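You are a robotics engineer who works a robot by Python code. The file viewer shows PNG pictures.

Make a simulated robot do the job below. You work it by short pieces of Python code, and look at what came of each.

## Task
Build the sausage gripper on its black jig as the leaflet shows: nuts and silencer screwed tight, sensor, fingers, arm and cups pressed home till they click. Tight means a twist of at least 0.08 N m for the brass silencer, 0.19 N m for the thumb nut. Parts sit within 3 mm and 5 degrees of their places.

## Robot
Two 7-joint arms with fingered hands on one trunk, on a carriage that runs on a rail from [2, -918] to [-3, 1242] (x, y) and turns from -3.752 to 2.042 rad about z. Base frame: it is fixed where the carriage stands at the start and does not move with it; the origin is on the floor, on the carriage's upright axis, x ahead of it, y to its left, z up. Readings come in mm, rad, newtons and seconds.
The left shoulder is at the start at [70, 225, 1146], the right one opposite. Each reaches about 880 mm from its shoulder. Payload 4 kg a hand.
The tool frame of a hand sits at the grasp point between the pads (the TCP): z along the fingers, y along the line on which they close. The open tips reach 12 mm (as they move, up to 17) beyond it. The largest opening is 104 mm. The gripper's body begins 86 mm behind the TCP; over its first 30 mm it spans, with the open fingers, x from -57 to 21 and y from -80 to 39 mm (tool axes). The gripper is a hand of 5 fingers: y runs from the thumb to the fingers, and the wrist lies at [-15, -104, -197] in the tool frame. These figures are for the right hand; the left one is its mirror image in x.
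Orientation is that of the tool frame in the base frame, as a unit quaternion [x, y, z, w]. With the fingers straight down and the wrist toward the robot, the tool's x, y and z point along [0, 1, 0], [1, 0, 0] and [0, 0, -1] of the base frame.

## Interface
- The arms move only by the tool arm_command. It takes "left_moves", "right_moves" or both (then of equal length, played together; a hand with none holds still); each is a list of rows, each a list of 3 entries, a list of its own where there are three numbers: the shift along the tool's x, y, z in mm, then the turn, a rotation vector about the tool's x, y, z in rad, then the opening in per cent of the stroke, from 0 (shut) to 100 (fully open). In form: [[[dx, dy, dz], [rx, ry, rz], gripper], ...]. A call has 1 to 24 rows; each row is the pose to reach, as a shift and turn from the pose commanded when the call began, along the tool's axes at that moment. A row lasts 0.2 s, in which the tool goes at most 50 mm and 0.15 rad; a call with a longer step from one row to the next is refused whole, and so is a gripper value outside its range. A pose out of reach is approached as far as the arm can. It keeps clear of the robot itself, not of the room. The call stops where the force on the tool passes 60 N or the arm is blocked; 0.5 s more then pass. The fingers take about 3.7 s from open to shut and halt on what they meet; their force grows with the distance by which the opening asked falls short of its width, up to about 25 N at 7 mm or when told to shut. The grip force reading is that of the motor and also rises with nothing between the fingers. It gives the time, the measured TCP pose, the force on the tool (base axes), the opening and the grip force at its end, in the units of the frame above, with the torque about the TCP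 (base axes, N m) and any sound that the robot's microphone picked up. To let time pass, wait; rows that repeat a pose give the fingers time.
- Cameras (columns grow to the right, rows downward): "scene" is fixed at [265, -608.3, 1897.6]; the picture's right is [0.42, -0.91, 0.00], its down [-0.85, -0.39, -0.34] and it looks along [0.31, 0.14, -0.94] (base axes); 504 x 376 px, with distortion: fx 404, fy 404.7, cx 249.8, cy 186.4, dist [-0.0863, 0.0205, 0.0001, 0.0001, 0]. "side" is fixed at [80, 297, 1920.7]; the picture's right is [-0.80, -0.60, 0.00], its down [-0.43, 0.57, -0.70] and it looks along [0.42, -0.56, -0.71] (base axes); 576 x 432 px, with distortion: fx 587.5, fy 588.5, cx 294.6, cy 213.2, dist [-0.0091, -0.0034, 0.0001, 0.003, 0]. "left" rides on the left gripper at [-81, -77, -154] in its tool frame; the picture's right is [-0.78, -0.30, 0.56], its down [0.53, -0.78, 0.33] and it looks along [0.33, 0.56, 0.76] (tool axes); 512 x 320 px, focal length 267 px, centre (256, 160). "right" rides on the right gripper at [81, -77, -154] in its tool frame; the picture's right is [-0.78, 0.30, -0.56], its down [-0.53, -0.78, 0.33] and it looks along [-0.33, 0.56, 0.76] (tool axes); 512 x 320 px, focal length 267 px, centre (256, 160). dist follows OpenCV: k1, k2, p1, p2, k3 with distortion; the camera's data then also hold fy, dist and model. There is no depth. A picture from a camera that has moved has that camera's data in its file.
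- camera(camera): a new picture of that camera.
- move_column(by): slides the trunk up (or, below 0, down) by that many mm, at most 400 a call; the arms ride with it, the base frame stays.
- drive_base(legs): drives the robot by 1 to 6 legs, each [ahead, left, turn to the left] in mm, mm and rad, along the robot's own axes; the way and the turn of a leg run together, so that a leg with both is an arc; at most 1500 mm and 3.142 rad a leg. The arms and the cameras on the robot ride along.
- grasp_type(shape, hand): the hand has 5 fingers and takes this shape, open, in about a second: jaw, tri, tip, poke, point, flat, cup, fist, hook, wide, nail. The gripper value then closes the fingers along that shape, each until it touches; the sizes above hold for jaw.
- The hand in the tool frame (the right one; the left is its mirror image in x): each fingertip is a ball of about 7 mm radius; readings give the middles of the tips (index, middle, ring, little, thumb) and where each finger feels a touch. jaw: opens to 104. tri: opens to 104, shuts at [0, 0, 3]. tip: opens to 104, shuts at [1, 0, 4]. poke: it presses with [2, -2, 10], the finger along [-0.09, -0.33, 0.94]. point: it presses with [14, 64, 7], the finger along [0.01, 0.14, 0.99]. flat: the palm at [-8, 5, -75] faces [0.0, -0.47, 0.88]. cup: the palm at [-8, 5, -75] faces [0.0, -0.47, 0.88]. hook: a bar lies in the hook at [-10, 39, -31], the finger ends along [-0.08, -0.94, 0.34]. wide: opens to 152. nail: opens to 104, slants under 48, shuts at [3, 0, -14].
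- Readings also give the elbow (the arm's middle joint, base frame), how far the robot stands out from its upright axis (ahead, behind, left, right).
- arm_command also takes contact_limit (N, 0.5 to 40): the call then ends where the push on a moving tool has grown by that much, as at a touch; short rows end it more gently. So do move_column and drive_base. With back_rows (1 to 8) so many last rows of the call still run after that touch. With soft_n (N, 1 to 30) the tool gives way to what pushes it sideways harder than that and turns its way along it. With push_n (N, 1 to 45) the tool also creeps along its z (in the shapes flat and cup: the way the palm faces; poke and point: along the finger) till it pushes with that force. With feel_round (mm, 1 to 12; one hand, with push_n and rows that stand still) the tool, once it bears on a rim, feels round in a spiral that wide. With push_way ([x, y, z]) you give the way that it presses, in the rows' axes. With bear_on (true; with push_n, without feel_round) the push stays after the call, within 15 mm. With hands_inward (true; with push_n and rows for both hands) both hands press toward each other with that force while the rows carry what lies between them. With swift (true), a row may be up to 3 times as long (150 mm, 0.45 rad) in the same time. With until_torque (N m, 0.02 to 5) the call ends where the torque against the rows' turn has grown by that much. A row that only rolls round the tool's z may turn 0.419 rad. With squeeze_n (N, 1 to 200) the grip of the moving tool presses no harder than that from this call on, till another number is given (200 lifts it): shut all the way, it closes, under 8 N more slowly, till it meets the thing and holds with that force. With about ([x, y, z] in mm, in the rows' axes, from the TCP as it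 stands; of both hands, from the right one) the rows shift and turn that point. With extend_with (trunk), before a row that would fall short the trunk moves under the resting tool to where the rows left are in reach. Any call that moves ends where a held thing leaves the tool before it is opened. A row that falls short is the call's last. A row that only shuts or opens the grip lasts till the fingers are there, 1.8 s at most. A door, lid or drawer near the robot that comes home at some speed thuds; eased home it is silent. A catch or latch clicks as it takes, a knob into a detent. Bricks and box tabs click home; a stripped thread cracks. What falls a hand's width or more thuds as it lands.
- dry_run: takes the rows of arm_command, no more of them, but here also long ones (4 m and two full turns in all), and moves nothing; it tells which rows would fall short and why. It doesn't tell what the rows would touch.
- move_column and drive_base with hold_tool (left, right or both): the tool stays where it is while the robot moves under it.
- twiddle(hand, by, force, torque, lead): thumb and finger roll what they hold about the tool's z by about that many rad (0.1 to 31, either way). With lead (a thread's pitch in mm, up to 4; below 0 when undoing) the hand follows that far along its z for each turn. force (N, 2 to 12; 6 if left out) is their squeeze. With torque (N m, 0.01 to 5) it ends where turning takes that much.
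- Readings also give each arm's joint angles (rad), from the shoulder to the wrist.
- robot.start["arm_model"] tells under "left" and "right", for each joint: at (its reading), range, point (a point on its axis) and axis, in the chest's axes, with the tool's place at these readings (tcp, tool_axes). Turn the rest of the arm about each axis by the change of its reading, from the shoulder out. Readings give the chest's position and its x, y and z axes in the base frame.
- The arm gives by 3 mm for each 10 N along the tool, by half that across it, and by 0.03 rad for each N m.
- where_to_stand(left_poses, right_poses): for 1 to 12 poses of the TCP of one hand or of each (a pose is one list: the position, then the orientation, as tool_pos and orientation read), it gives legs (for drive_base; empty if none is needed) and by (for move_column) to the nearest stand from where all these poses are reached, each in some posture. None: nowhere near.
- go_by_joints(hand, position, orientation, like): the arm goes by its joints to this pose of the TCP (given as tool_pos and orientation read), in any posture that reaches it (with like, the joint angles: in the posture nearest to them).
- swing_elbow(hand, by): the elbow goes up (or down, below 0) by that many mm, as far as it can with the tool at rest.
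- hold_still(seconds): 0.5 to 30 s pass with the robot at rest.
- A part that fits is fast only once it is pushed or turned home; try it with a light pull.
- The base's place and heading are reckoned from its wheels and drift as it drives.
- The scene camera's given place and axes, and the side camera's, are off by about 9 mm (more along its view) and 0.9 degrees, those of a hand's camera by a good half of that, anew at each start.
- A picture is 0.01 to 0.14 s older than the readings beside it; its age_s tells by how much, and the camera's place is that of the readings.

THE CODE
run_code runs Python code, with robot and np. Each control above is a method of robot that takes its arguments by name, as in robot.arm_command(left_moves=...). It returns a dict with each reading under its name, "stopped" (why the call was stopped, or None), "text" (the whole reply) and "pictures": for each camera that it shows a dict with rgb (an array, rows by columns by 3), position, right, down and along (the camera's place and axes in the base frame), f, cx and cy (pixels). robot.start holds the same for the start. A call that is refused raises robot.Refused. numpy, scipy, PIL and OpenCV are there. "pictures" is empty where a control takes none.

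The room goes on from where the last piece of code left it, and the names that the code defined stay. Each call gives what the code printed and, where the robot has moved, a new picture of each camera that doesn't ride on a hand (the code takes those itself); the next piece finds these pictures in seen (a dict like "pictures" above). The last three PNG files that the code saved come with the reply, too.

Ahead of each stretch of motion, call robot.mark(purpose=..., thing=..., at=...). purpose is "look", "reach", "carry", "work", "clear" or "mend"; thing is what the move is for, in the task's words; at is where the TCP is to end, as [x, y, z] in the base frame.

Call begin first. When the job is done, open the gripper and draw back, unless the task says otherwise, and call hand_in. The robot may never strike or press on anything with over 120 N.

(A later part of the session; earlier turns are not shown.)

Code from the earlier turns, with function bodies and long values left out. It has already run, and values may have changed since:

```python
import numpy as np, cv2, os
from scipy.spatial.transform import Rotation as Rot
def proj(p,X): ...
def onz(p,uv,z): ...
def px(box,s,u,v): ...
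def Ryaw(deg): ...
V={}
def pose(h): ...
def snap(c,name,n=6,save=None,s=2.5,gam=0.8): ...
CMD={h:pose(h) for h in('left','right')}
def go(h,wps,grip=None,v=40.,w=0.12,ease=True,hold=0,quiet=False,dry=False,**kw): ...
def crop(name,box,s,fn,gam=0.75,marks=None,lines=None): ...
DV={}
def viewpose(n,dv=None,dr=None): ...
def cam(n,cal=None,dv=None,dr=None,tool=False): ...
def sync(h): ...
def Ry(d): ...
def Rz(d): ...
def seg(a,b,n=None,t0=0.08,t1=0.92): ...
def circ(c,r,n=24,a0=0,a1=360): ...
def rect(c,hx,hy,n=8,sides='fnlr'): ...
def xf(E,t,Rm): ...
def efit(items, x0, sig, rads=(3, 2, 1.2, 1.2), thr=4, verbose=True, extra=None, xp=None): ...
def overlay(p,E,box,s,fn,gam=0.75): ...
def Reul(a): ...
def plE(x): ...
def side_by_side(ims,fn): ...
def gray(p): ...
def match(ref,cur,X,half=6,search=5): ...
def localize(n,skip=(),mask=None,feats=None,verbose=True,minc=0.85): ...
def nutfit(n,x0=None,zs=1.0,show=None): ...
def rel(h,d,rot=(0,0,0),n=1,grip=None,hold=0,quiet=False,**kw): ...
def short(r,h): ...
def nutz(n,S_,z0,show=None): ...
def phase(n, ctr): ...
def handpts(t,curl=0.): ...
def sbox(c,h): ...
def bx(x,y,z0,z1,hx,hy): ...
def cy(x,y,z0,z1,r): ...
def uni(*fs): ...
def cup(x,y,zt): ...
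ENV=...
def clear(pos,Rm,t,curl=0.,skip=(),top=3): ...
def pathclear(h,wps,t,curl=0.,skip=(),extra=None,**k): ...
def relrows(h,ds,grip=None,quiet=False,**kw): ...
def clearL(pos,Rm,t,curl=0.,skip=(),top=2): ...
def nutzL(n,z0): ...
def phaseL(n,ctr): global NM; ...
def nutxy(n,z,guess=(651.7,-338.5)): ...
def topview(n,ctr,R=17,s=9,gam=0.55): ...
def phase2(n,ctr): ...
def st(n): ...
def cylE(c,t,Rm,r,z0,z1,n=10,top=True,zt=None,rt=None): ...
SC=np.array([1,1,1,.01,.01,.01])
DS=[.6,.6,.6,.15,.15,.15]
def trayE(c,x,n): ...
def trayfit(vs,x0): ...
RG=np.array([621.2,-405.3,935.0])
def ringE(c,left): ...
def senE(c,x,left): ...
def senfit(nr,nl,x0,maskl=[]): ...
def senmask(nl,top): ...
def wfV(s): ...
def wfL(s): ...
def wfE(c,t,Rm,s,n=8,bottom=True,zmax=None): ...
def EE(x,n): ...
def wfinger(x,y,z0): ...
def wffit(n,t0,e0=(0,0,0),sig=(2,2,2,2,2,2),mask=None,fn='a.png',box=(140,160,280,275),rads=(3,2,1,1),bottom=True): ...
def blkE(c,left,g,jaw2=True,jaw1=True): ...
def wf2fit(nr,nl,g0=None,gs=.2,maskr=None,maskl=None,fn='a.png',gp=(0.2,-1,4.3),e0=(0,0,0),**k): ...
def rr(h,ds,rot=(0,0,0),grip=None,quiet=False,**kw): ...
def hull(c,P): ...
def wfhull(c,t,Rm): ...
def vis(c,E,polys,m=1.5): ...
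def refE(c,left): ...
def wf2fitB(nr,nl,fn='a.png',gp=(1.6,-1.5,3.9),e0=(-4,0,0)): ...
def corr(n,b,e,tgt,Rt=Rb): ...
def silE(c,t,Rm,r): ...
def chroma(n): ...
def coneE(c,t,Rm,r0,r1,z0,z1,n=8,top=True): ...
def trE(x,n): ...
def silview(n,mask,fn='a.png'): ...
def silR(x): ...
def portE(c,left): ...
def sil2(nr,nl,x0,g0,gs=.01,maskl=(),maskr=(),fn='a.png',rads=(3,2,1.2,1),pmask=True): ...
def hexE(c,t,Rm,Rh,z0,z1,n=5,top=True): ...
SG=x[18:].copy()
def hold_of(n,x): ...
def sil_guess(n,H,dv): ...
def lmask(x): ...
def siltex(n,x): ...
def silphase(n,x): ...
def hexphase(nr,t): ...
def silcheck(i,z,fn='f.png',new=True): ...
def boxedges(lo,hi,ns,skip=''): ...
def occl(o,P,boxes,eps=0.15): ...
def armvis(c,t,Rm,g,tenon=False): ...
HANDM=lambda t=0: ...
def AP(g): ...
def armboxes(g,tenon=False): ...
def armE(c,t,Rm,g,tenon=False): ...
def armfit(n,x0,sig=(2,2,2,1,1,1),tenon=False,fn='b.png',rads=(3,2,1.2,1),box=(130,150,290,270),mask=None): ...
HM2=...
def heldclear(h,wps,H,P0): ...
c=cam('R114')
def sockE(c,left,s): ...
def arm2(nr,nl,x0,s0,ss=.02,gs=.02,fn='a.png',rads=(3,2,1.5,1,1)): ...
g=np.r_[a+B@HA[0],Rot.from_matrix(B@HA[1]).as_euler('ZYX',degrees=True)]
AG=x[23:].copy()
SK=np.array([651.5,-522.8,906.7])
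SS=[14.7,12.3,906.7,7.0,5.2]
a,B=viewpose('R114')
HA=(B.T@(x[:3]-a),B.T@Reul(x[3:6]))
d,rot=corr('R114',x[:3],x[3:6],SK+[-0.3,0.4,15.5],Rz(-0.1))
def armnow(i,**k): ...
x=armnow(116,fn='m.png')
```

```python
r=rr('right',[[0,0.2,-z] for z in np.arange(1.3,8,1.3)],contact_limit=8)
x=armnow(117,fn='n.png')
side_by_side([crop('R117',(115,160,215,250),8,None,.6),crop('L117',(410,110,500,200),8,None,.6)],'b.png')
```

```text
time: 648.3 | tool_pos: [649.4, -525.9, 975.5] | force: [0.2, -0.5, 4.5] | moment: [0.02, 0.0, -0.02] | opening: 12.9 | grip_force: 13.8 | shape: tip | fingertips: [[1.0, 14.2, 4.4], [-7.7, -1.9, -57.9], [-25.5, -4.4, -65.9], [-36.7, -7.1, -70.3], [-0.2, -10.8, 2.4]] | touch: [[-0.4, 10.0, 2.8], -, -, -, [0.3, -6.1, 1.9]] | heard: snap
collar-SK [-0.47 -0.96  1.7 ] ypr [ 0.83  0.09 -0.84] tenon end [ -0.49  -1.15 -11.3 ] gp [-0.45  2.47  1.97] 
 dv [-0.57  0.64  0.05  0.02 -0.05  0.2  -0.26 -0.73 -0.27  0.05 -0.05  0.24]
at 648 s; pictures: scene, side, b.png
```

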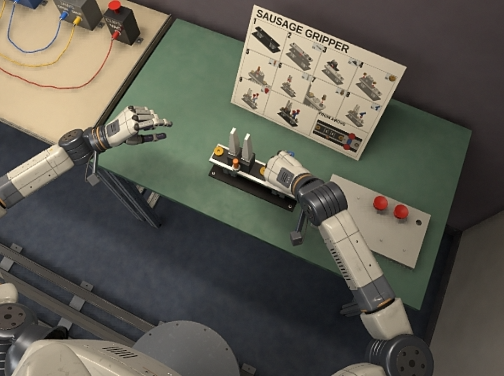

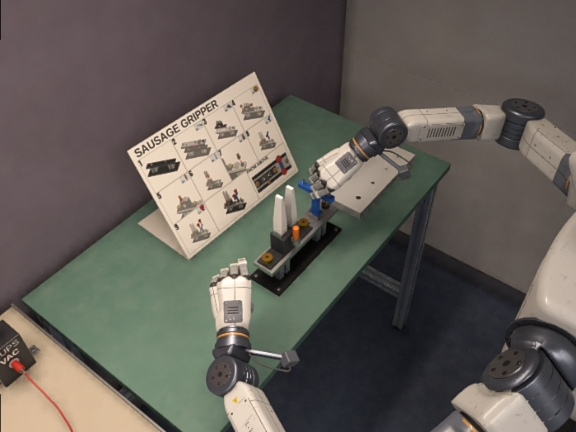

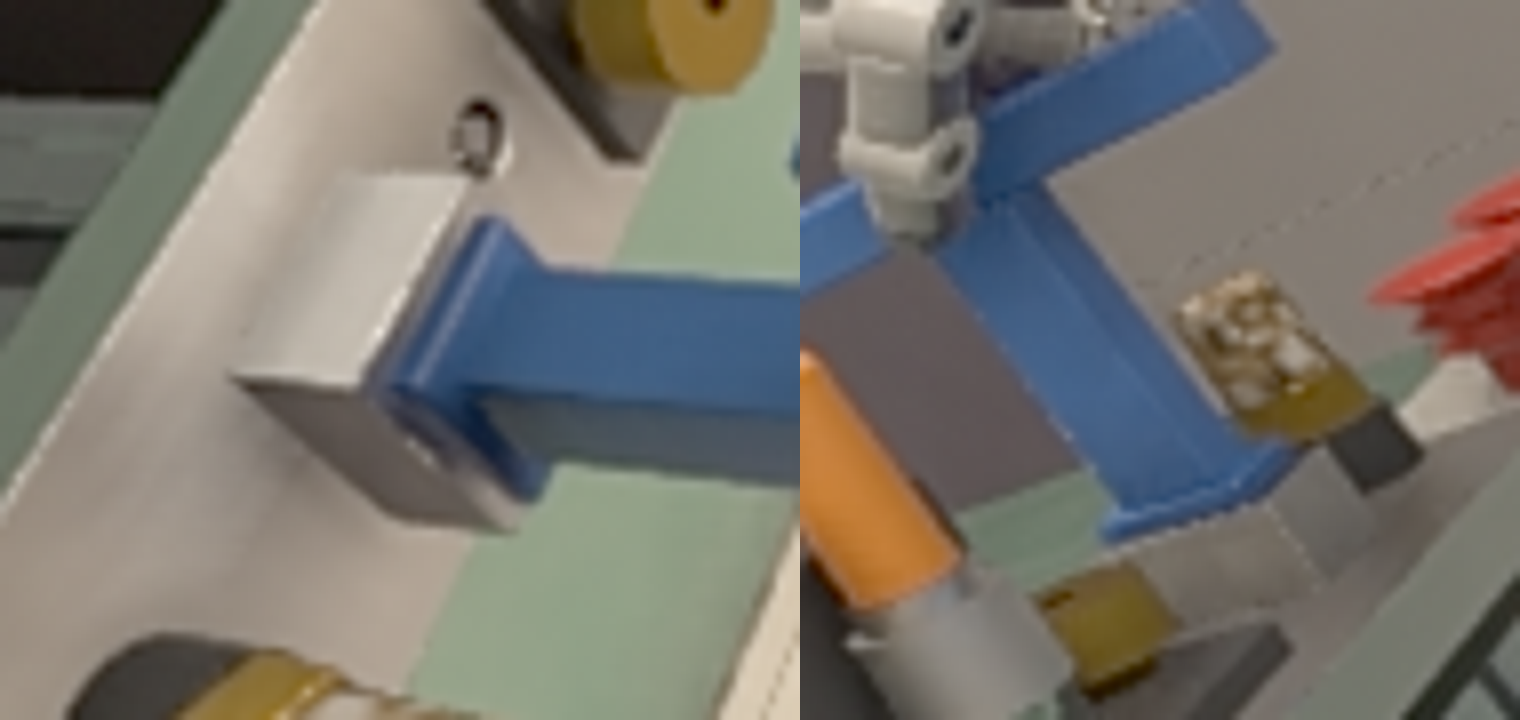

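```python
r=rr('right',[[0,0,z] for z in(1.2,2.4,3.4,4.2,4.6,4.6,4.6)])
x=armnow(118,fn='n.png')
side_by_side([crop('R118',(115,160,215,250),6,None,.6),crop('L118',(410,110,500,200),6,None,.6)],'a.png')
side_by_side([crop('R110',(168,115,228,175),14,None,.55),crop('L110',(470,115,512,175),14,None,.6),crop('R113',(160,110,220,170),14,None,.55)],'c.png')
```

```text
time: 649.7 | tool_pos: [649.0, -525.4, 976.3] | force: [-0.9, 2.0, -0.5] | mean force: [-0.08, 2.43, -0.5] | moment: [0.0, -0.03, 0.02] | opening: 12.8 | grip_force: 14.1 | shape: tip | fingertips: [[1.0, 14.2, 4.4], [-7.7, -1.9, -57.9], [-25.5, -4.4, -65.9], [-36.7, -7.1, -70.3], [1.0, -10.6, 3.6]] | touch: [[-0.6, 10.1, 3.7], -, -, -, [1.0, -5.1, 3.3]]
collar-SK [-0.23 -0.77  1.69] ypr [ 0.84  0.08 -0.65] tenon end [ -0.25  -0.92 -11.31] gp [0.2  2.94 3.04] 
 dv [-0.19 -0.37  0.15 -0.13 -0.08  0.32  0.66 -0.35  0.24 -0.05 -0.1   0.32]
at 650 s; pictures: scene, side, a.png
```

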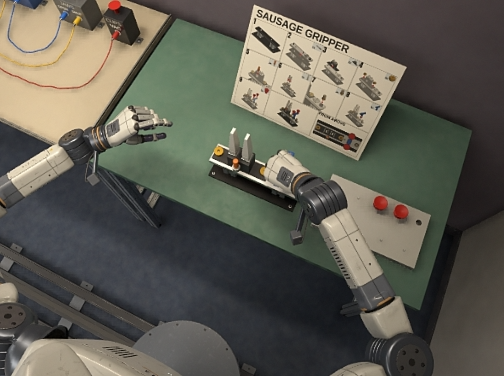

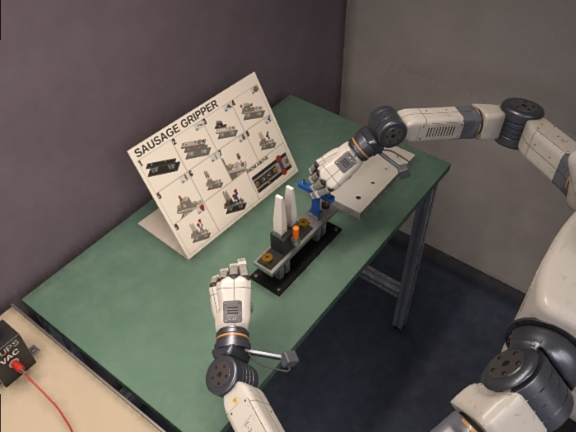

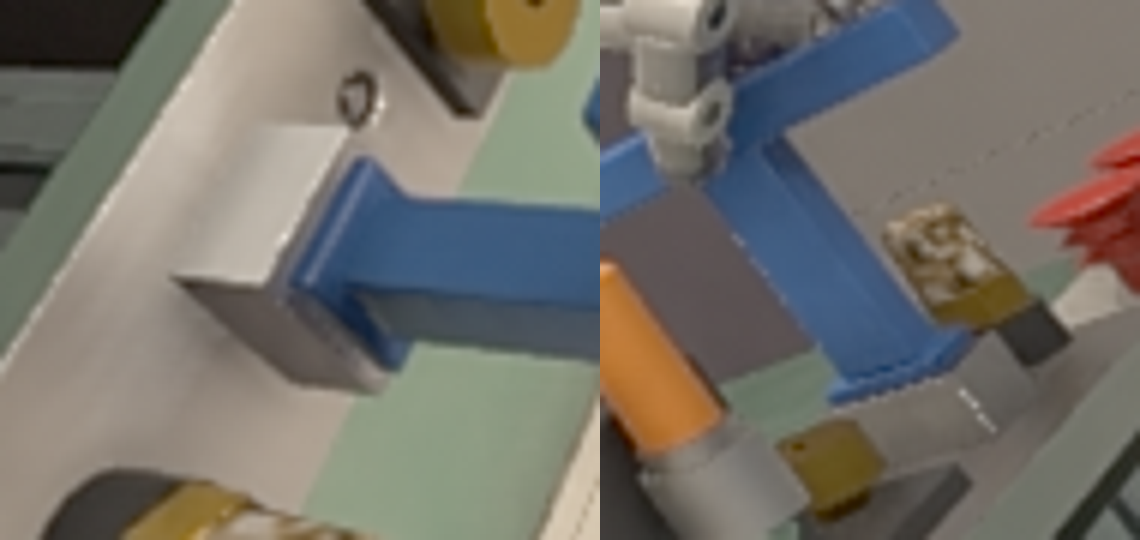

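```python
r=rr('right',[[0,0.3,z] for z in(0.6,1.2,1.2,1.2)])
x=armnow(119,fn='n.png')
side_by_side([crop('R119',(115,160,215,250),6,None,.6),crop('L119',(410,110,500,200),6,None,.6)],'a.png')
```

```text
time: 650.6 | tool_pos: [649.0, -525.2, 976.3] | force: [-0.3, 0.6, -0.2] | mean force: [-0.18, 0.83, -0.77] | moment: [-0.02, 0.01, 0.04] | opening: 12.8 | grip_force: 13.8 | shape: tip | fingertips: [[1.0, 14.2, 4.4], [-7.7, -1.9, -57.9], [-25.5, -4.4, -65.9], [-36.7, -7.1, -70.3], [1.0, -10.6, 3.6]] | touch: [[0.0, 9.9, 2.9], -, -, -, [1.5, -6.3, 2.5]]
collar-SK [-0.44 -1.03  1.61] ypr [ 0.88  0.26 -1.09] tenon end [ -0.5   -1.27 -11.38] gp [0.27 3.05 3.36] 
 dv [-0.38 -0.42  0.32 -0.15  0.1   0.25  0.51 -0.33  0.16 -0.05 -0.14  0.27]
at 651 s; pictures: scene, side, a.png
```

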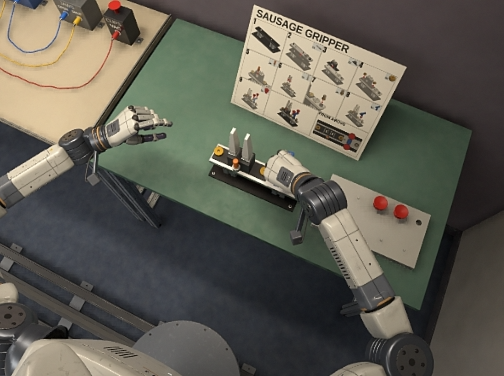

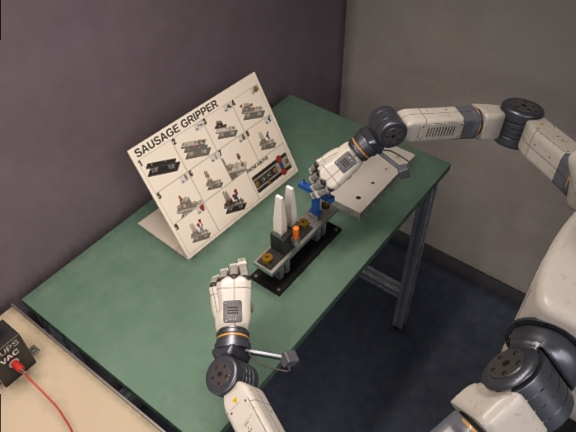

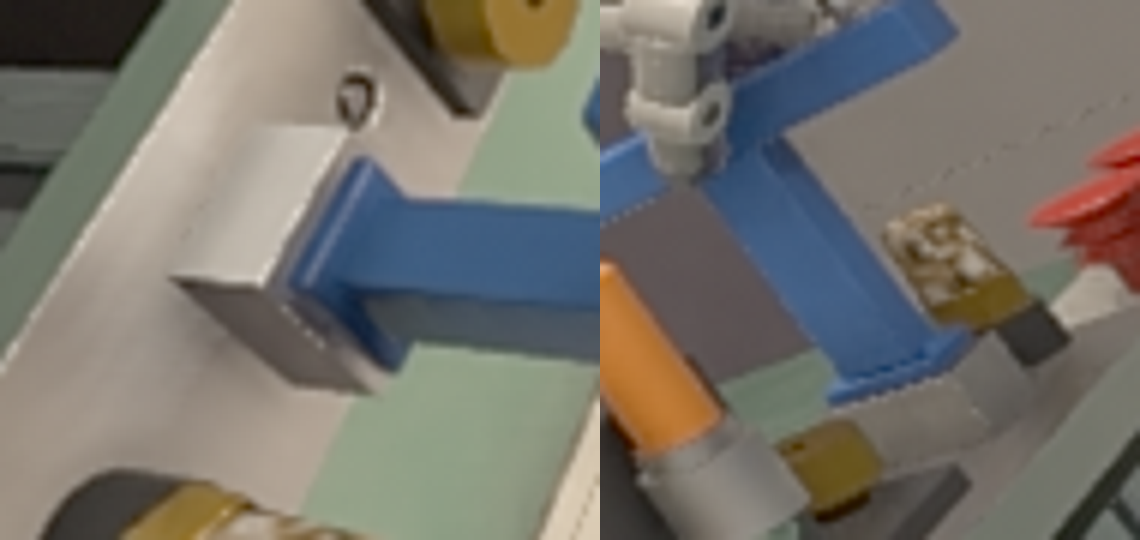

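View /workdir/runs/start0/c.png

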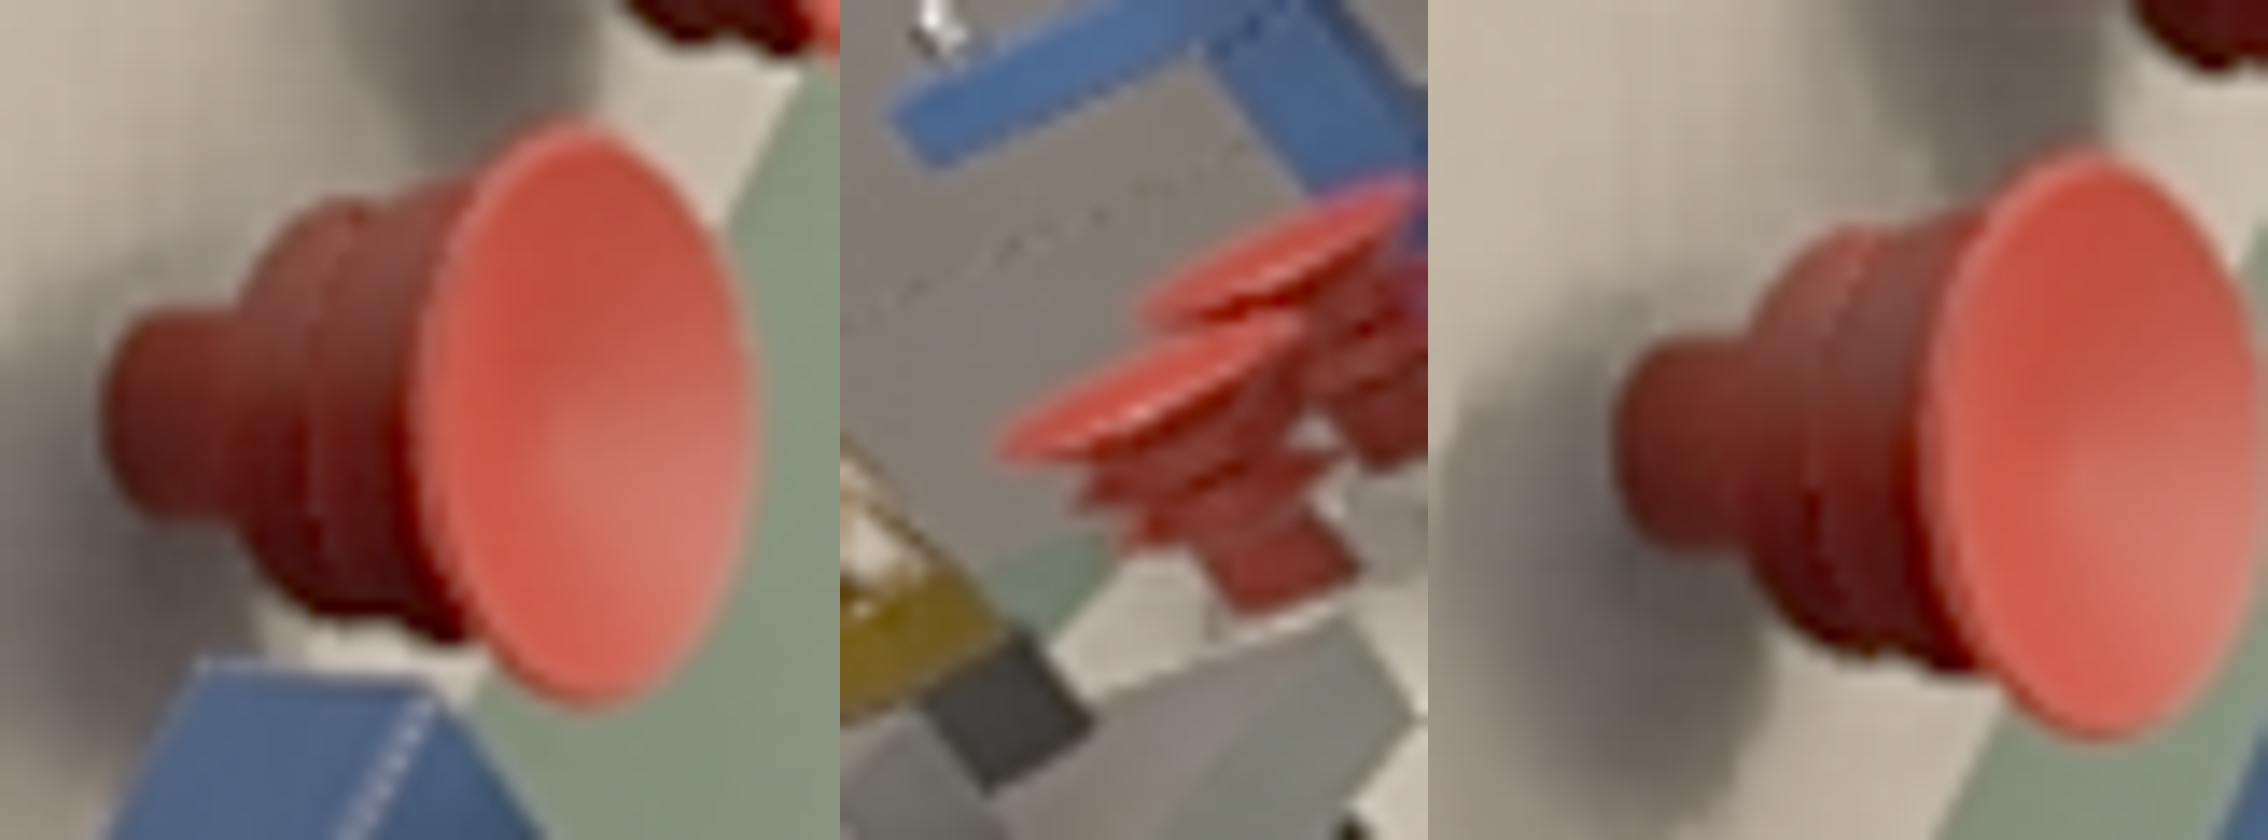

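```python
r=rr('right',[[0,0,z] for z in(0.8,1.6,1.6,1.6)])
x=armnow(120,fn='n.png')
side_by_side([crop('R120',(115,160,215,250),6,None,.6),crop('L120',(410,110,500,200),6,None,.6)],'a.png')
```

```text
time: 651.5 | tool_pos: [649.3, -525.0, 976.8] | force: [-1.3, 0.2, -4.7] | mean force: [-0.72, 0.77, -3.63] | moment: [-0.08, 0.02, 0.05] | opening: 12.7 | grip_force: 13.5 | shape: tip | fingertips: [[1.0, 14.2, 4.4], [-7.7, -1.9, -57.9], [-25.5, -4.4, -65.9], [-36.7, -7.1, -70.3], [1.6, -12.3, 2.9]] | touch: [[-0.8, 10.4, 2.7], -, -, -, [0.9, -6.1, 2.6]]
collar-SK [-0.33 -0.95  1.68] ypr [ 0.97  0.1  -0.93] tenon end [ -0.35  -1.16 -11.32] gp [0.76 2.66 3.32] 
 dv [-0.58 -0.11  0.41 -0.08 -0.09  0.26  0.66 -0.23 -0.05  0.01 -0.08  0.33]
at 652 s; pictures: scene, side, a.png
```

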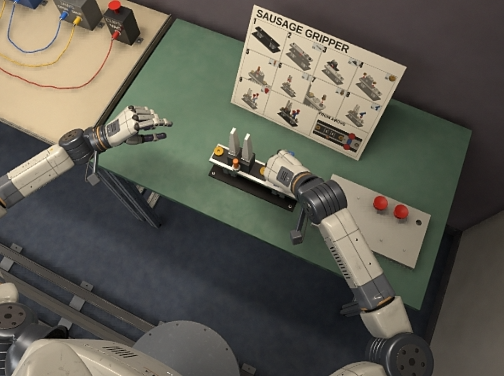

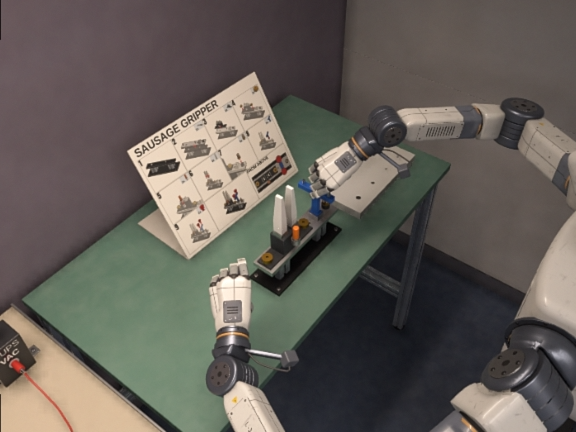

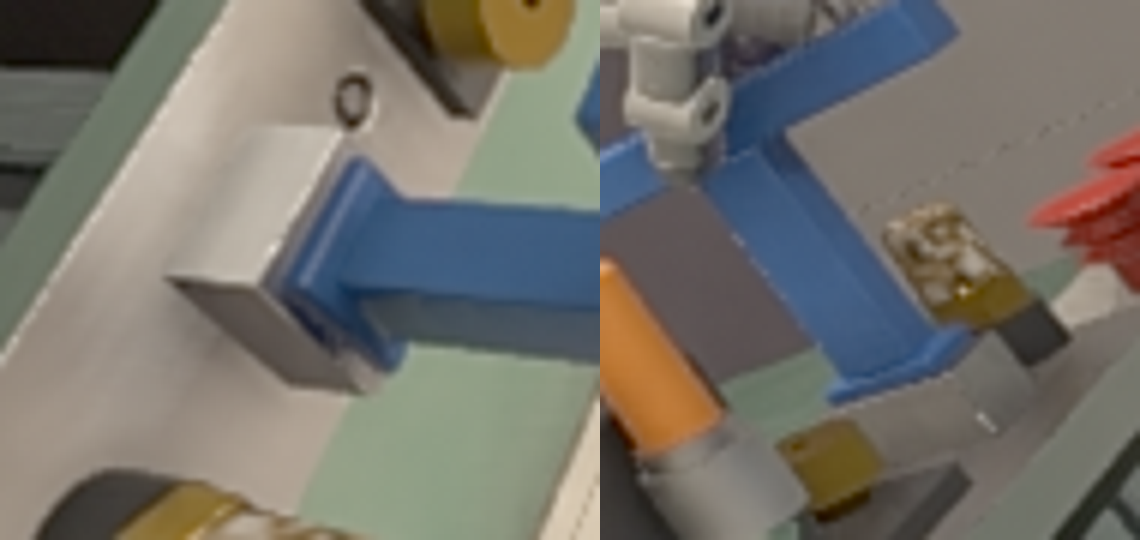

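```python
XAf=x[:6].copy(); A0=np.array([651.3,-523.3,907.3])
ENV['arm']=uni(bx(A0[0],A0[1],907,968,8,6.5),bx(A0[0],A0[1],967,980.5,48,7.4),cy(A0[0]-35.5,A0[1],980,992.5,3.5),cy(A0[0]+35.5,A0[1],980,992.5,3.5))
def cuprings(g): return [(0,g[0]),(g[1],g[2]),(g[3],g[4]),(g[5],g[6])]
def cupE(c,t,Rm,g):
    return np.vstack([xf(circ((0,0,z),r,40),t,Rm) for z,r in cuprings(g)]+[cylE(c,t,Rm,g[0],0,11,8,top=False)])
def cupvis(c,t,Rm,g):
    E=cupE(c,t,Rm,g); R_=cuprings(g); ring=lambda z,r:circ((0,0,z),r,40)[:,:3]@Rm.T+t
    H=[hull(c,np.vstack([ring(0,g[0]),ring(12,g[0])])),hull(c,np.vstack([ring(12,g[0]),ring(*R_[1])])),hull(c,np.vstack([ring(g[1]+3,10),ring(*R_[2])])),hull(c,np.vstack([ring(g[3]+3,11),ring(*R_[3])]))]
    k=np.zeros(len(E),bool)
    k[:40]=vis(c,E[:40],H[1:],.6)&vis(c,E[:40],H[:1],-.3); k[40:80]=vis(c,E[40:80],[H[0],H[2],H[3]],.6)&vis(c,E[40:80],H[1:2],-.3); k[80:120]=vis(c,E[80:120],[H[0],H[1],H[3]],.6)&vis(c,E[80:120],H[2:3],-.3)
    k[120:160]=vis(c,E[120:160],H[:3],.6)&vis(c,E[120:160],H[3:],-.3); k[160:]=vis(c,E[160:],H[1:],.6); return k
vs=['R110','R113','R30','R80','L110']
cf={n:(lambda x,i=i,n=n:cam(n,dv=x[12+6*i:18+6*i]*SC)) for i,n in enumerate(vs)}
x0=np.r_[711.3,-786,711.5,-843.8,844.6,7.5,17.5,14,25.5,15,35,18.8,np.concatenate([DV.get(n,np.zeros(6))/SC for n in vs])]
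I3=np.eye(3); CT=lambda x,j:np.r_[x[2*j:2*j+2],x[4]]; which={'R110':(0,1),'R113':(0,1),'R30':(0,1),'R80':(0,),'L110':(0,)}
for n in vs: V[n]['mask']=HANDM() if n[0]=='R' else [[(496,138),(512,125),(512,150),(504,146),(502,138)]]; V[n]['eg']=.7
K={n:np.concatenate([cupvis(cf[n](x0),CT(x0,j),I3,x0[5:12]) for j in which[n]]) for n in vs}
fe={n:(lambda x,n=n:np.vstack([cupE(cf[n](x),CT(x,j),I3,x[5:12]) for j in which[n]])[K[n]]) for n in vs}
xp=x0.copy(); xp[12:36]=0
x=efit([(cf[n],fe[n]) for n in vs],x0,np.r_[2,2,2,2,.4,np.ones(7)*1.5,DS*5],xp=xp,rads=(3,2,1.5,1,1),thr=3)
side_by_side([overlay(cf['R110'](x),fe['R110'](x),(165,80,255,170),9,None,.6),overlay(cf['R30'](x),fe['R30'](x),(110,90,200,180),9,None,.6),overlay(cf['L110'](x),fe['L110'](x),(472,125,512,170),18,None,.6)],'o.png')
CG=x[5:12].copy(); CU=[CT(x,0),CT(x,1)]
```

```text
fit [ 711.91 -786.09  712.09 -843.85  844.43    7.59   15.9    14.52   23.59   15.36   35.15   18.68    0.12    0.25    0.17   -0.15    0.07    0.     -0.84
    0.46   -0.7    -0.22    0.13    0.02    0.79   -0.41    0.39   -0.04   -0.17    0.01   -0.09   -0.38    0.19   -0.06   -0.04   -0.     -0.19    0.12
   -0.36    0.      0.01   -0.04] 
 sd [0.33 0.33 0.33 0.31 0.29 0.03 0.1  0.05 0.19 0.07 0.09 0.04 0.35 0.37 0.33 0.11 0.13 0.12 0.35 0.37 0.33 0.11 0.13 0.12 0.31 0.32 0.32 0.12 0.13 0.12 0.35
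 0.44 0.49 0.14 0.14 0.15 0.52 0.58 0.51 0.09 0.14 0.1 ] 
 n/med [(170, 0.13), (169, 0.13), (103, 0.13), (44, 0.12), (78, 0.14)]
at 652 s; pictures: none, as the robot has not moved
```

View /workdir/runs/start0/o.png

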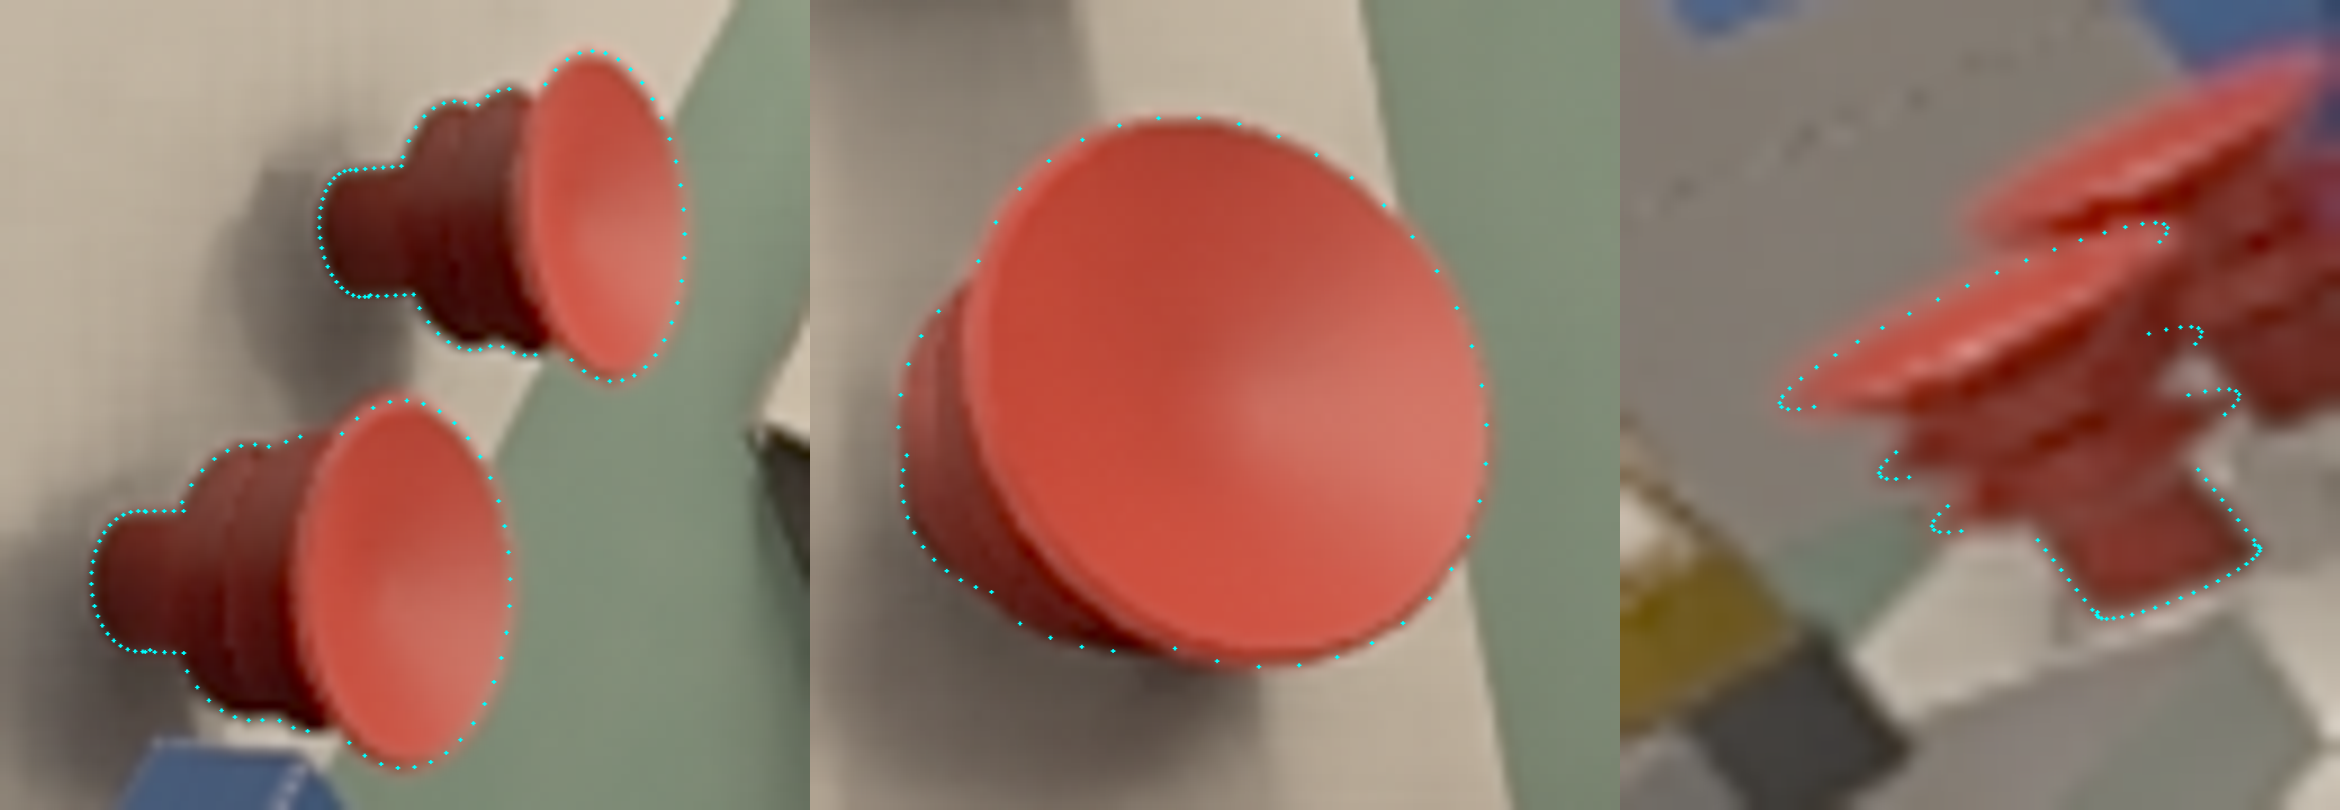

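```python
def cup(x,y,z0): return uni(cy(x,y,z0+33,z0+35.2,18.7),cy(x,y,z0+15,z0+33,15),cy(x,y,z0,z0+15,7.6))
ENV['cup1']=cup(*CU[0]); ENV['cup2']=cup(*CU[1])
Rc=Ryaw(50)@Ry(-34); GPc=np.array([0.4,-0.3,3.4]); HC=20.5
tg=CU[0]+[0,0,HC]-Rc@GPc
print(clear(tg,Rc,31.5),clear(tg,Rc,21,skip=('cup1',)))
for s in(1,-1): print(clear(A0+[s*35.5,0,73+HC]-Rc@GPc,Rc,31.5))
p0,Rs=pose('right')
robot.mark(purpose='clear',thing='blue arm',at=(p0+[0,-3,36]).tolist())
r=relrows('right',[[0,0,-1],[0,0,-1],[0,0,5],[0,0,18],[0,-3,36]],grip=28)
robot.mark(purpose='reach',thing='first red cup',at=tg.tolist())
sync('right'); p0,Rs=CMD['right']; wps=[(p0+[8,-50,4],Ryaw(84)@Ry(-35)),(tg+[-4,25,66],Rc),(tg+[0,0,30],Rc)]
pc=pathclear('right',wps,31.5); print(pc)
if pc[0]>5:
    r=go('right',wps,grip=46,hold=1,quiet=True); short(r,'right')
    snap('right','R121',save='a.png'); snap('left','L121'); DV['L121']=DV['L61']; crop('L121',(380,75,500,205),7,'b.png')
```

```text
[(8.1, 'cup1', 'thumb'), (12.3, 'tray', 'thumb'), (15.0, 'cup2', 'thumb')] [(12.3, 'tray', 'thumb'), (18.4, 'cup2', 'thumb'), (37.4, 'table', 'thumb')]
[(18.4, 'arm', 'thumb'), (31.8, 'wf1', 'index'), (63.5, 'sil', 'thumb')]
[(18.9, 'arm', 'index'), (38.9, 'wf1', 'index'), (67.6, 'peg2', 'index')]
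time: 653.6 | tool_pos: [649.8, -528.3, 1013.5] | force: [0.4, -0.1, -0.5] | moment: [0.02, 0.0, 0.02] | opening: 29.8 | grip_force: 0.0 | shape: tip | fingertips: [[-0.4, 22.5, 4.0], [-9.4, -3.3, -47.4], [-25.0, -7.4, -55.1], [-36.3, -7.5, -62.0], [0.0, -23.8, 3.7]]
((12.0, 'cup1', 'thumb'), [711.0, -785.0, 898.0])
Traceback (most recent call last):
  File "code189", line 13, in <module>
    if pc[0]>5:
       ^^^^^^^
TypeError: '>' not supported between instances of 'tuple' and 'int'
at 654 s; pictures: scene, side
```

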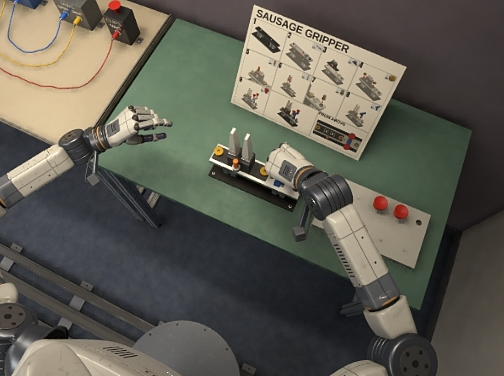

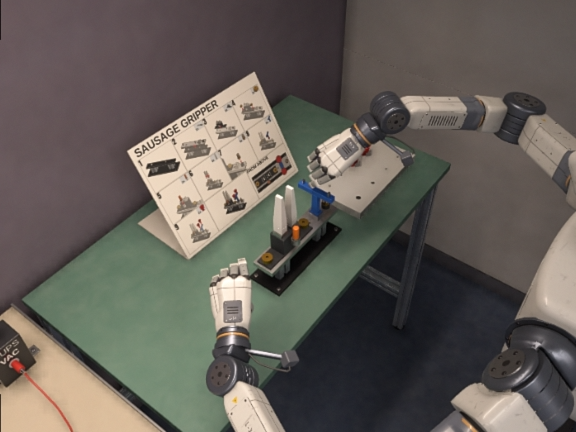

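```python
snap('right','R120b')
r=go('right',wps,grip=46,hold=1,quiet=True); short(r,'right')
snap('right','R121',save='a.png'); snap('left','L121'); DV['L121']=DV['L61']; crop('L121',(380,75,500,205),7,'b.png');
```

```text
stopped: None | err [-2.1  -1.95  2.72] [0.27 0.12 0.06]
time: 655.7 | tool_pos: [708.8, -786.8, 900.7] | force: [0.3, -0.5, -0.1] | moment: [0.0, 0.02, -0.01] | opening: 45.9 | grip_force: 0.0 | shape: tip | fingertips: [[0.2, 30.5, 3.6], [-9.4, -3.3, -47.4], [-25.0, -7.4, -55.1], [-36.3, -7.5, -62.0], [-0.3, -31.9, 2.9]]
at 656 s; pictures: scene, side, a.png, b.png
```

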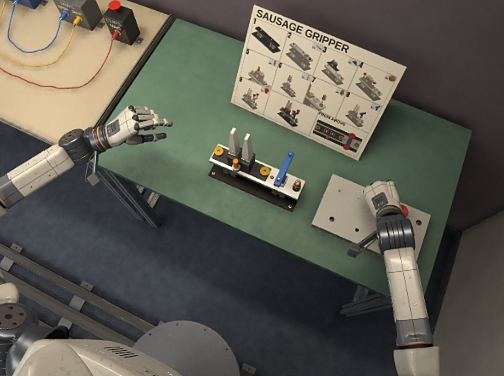

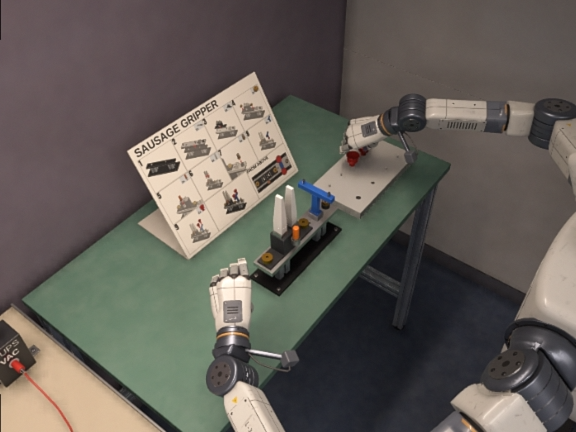

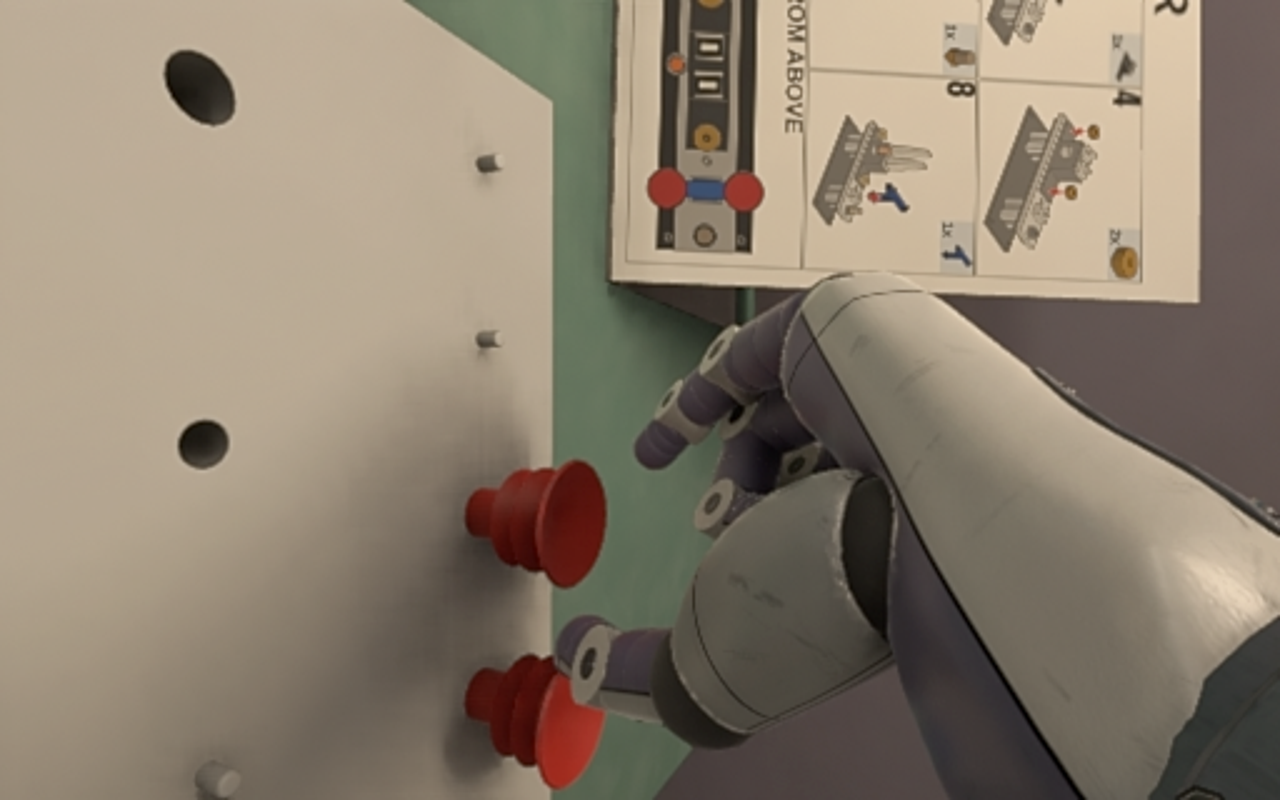

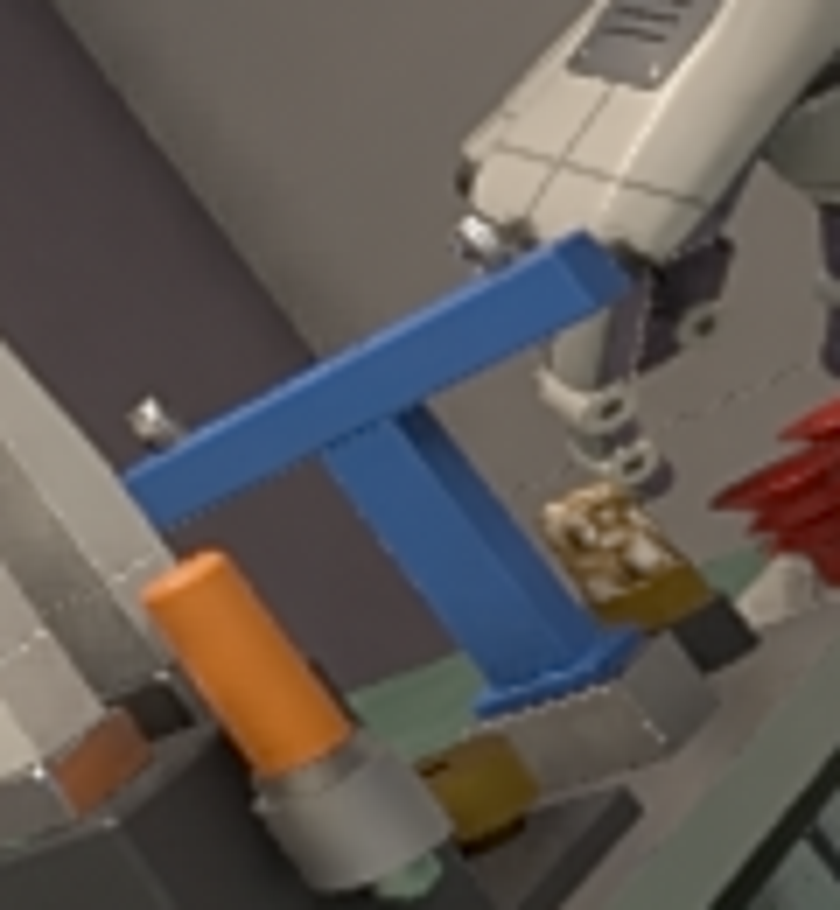

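```python
HM3=[[(220,262),(224,250),(236,243),(248,247),(268,248),(272,215),(290,195),(320,180),(312,140),(322,112),(360,105),(512,210),(512,320),(365,320),(355,268),(300,302),(280,302),(262,292),(226,284)]]
def cupview(n,js,mask=HM3,fn='c.png',d0=None):
    V[n]['mask']=mask; V[n]['eg']=.7; c=lambda d:cam(n,dv=d*SC); d0=np.zeros(6) if d0 is None else d0
    k=np.concatenate([cupvis(c(d0),CU[j],I3,CG) for j in js]); f=lambda d:np.vstack([cupE(c(d),CU[j],I3,CG) for j in js])[k]
    d=efit([(c,f)],d0,DS,xp=np.zeros(6),rads=(3,2,1.2,1),thr=3,verbose=False); DV[n]=d*SC; a,B=viewpose(n); off=CU[js[0]]+[0,0,HC]-a-B@GPc
    print('dv',d,'cup - pinch',off); overlay(c(d),f(d),(175,160,295,320),6,fn,.6); return off
off=cupview('R121',(0,1)); CMD['right']=viewpose('R121')
r=go('right',[(tg+[-0.4,-0.4,22],Rc),(tg+[-0.4,-0.4,0.6],Rc)],v=8,hold=1,quiet=True,contact_limit=3)
snap('right','R122'); off=cupview('R122',(0,1),fn='b.png')
```

```text
dv [ 1.16 -0.18 -1.15  0.13  0.17  0.05] cup - pinch [  1.31   2.03 -31.63]
stopped: None | err [-0.1   0.15 -0.68] [-0.21  0.06 -0.04]
dv [0.5  0.27 0.16 0.2  0.06 0.  ] cup - pinch [-0.21 -0.8  -0.5 ]
at 658 s; pictures: scene, side, c.png, b.png
```

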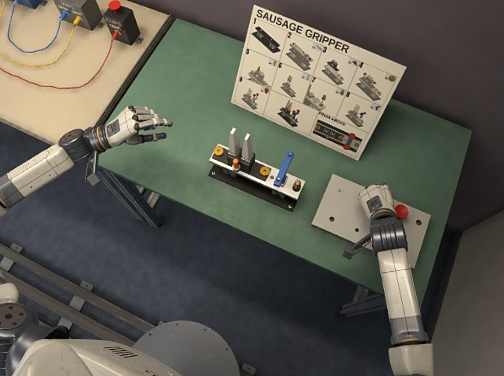

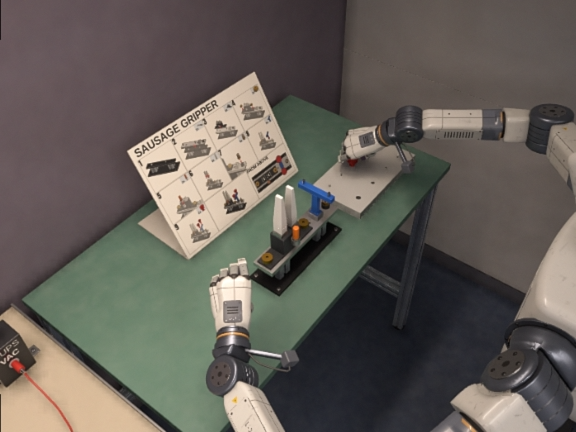

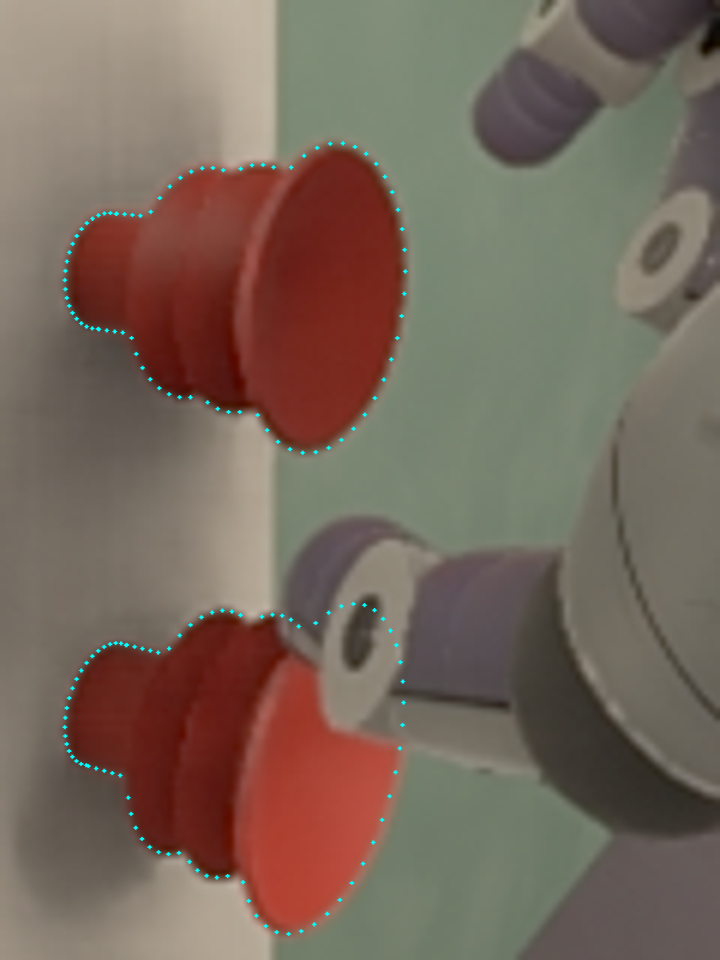

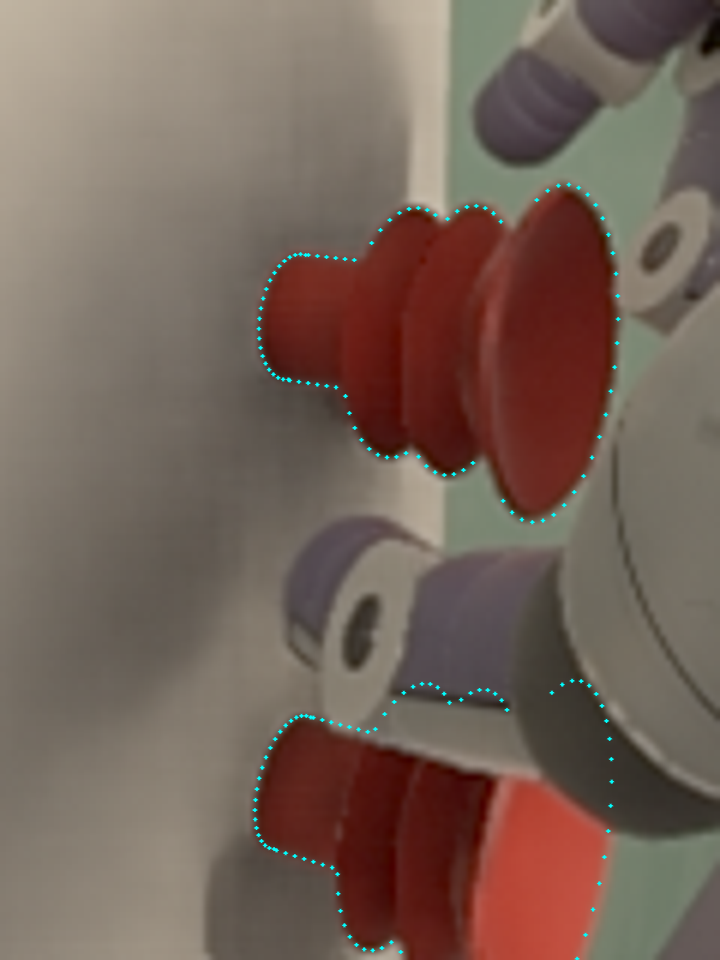

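```python
r=relrows('right',[[-0.1,-0.5,-0.3]]*5,grip=0,squeeze_n=9)
HM4=[[(226,244),(229,233),(240,227),(252,230),(268,233),(272,215),(290,195),(320,180),(312,140),(322,112),(360,105),(512,210),(512,320),(365,320),(355,268),(300,302),(280,302),(262,285),(228,270)]]
def cupfit(n,t0,e0=(0,0),fn='a.png',mask=HM4,rads=(4,3,2,1.2,1)):
    V[n]['mask']=mask; V[n]['eg']=.7; c=cam(n); R_=lambda x:Reul([0,x[3],x[4]]); x0=np.r_[t0,e0]; T_=lambda x:x[:3]-R_(x)@[0,0,HC]
    for rd in(rads,(1.5,1)):
        k=cupvis(c,T_(x0),R_(x0),CG); f=lambda x:cupE(c,T_(x),R_(x),CG)[k]
        x0=efit([(c,f)],x0,[1.5,1.5,1.5,6,6],xp=np.r_[t0,e0],rads=rd,thr=3,verbose=False)
    a,B=viewpose(n); print('cup bottom',T_(x0),'tilt',x0[3:],'gp',B.T@(x0[:3]-a)); overlay(c,f(x0),(195,165,300,275),9,fn,.6); return np.r_[T_(x0),x0[3:]]
snap('right','R123'); DV['R123']=DV['R122'].copy(); x=cupfit('R123',CU[0]+[0,0,HC])
```

```text
time: 659.7 | tool_pos: [708.8, -786.4, 868.3] | force: [-0.3, 0.3, -0.2] | mean force: [-0.05, 0.01, 0.11] | moment: [-0.01, -0.01, -0.01] | opening: 26.3 | grip_force: 9.3 | shape: tip | fingertips: [[-0.5, 19.9, 3.7], [-8.5, -3.9, -56.5], [-25.0, -5.3, -64.3], [-35.6, -6.0, -68.7], [0.4, -20.6, 3.3]] | touch: [[-0.9, 15.4, 4.5], -, -, -, [-0.2, -14.9, 2.3]]
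cup bottom [ 712.34 -786.98  845.39] tilt [ 1.01 -0.59] gp [-0.72  0.23  3.85]
at 660 s; pictures: scene, side, a.png
```

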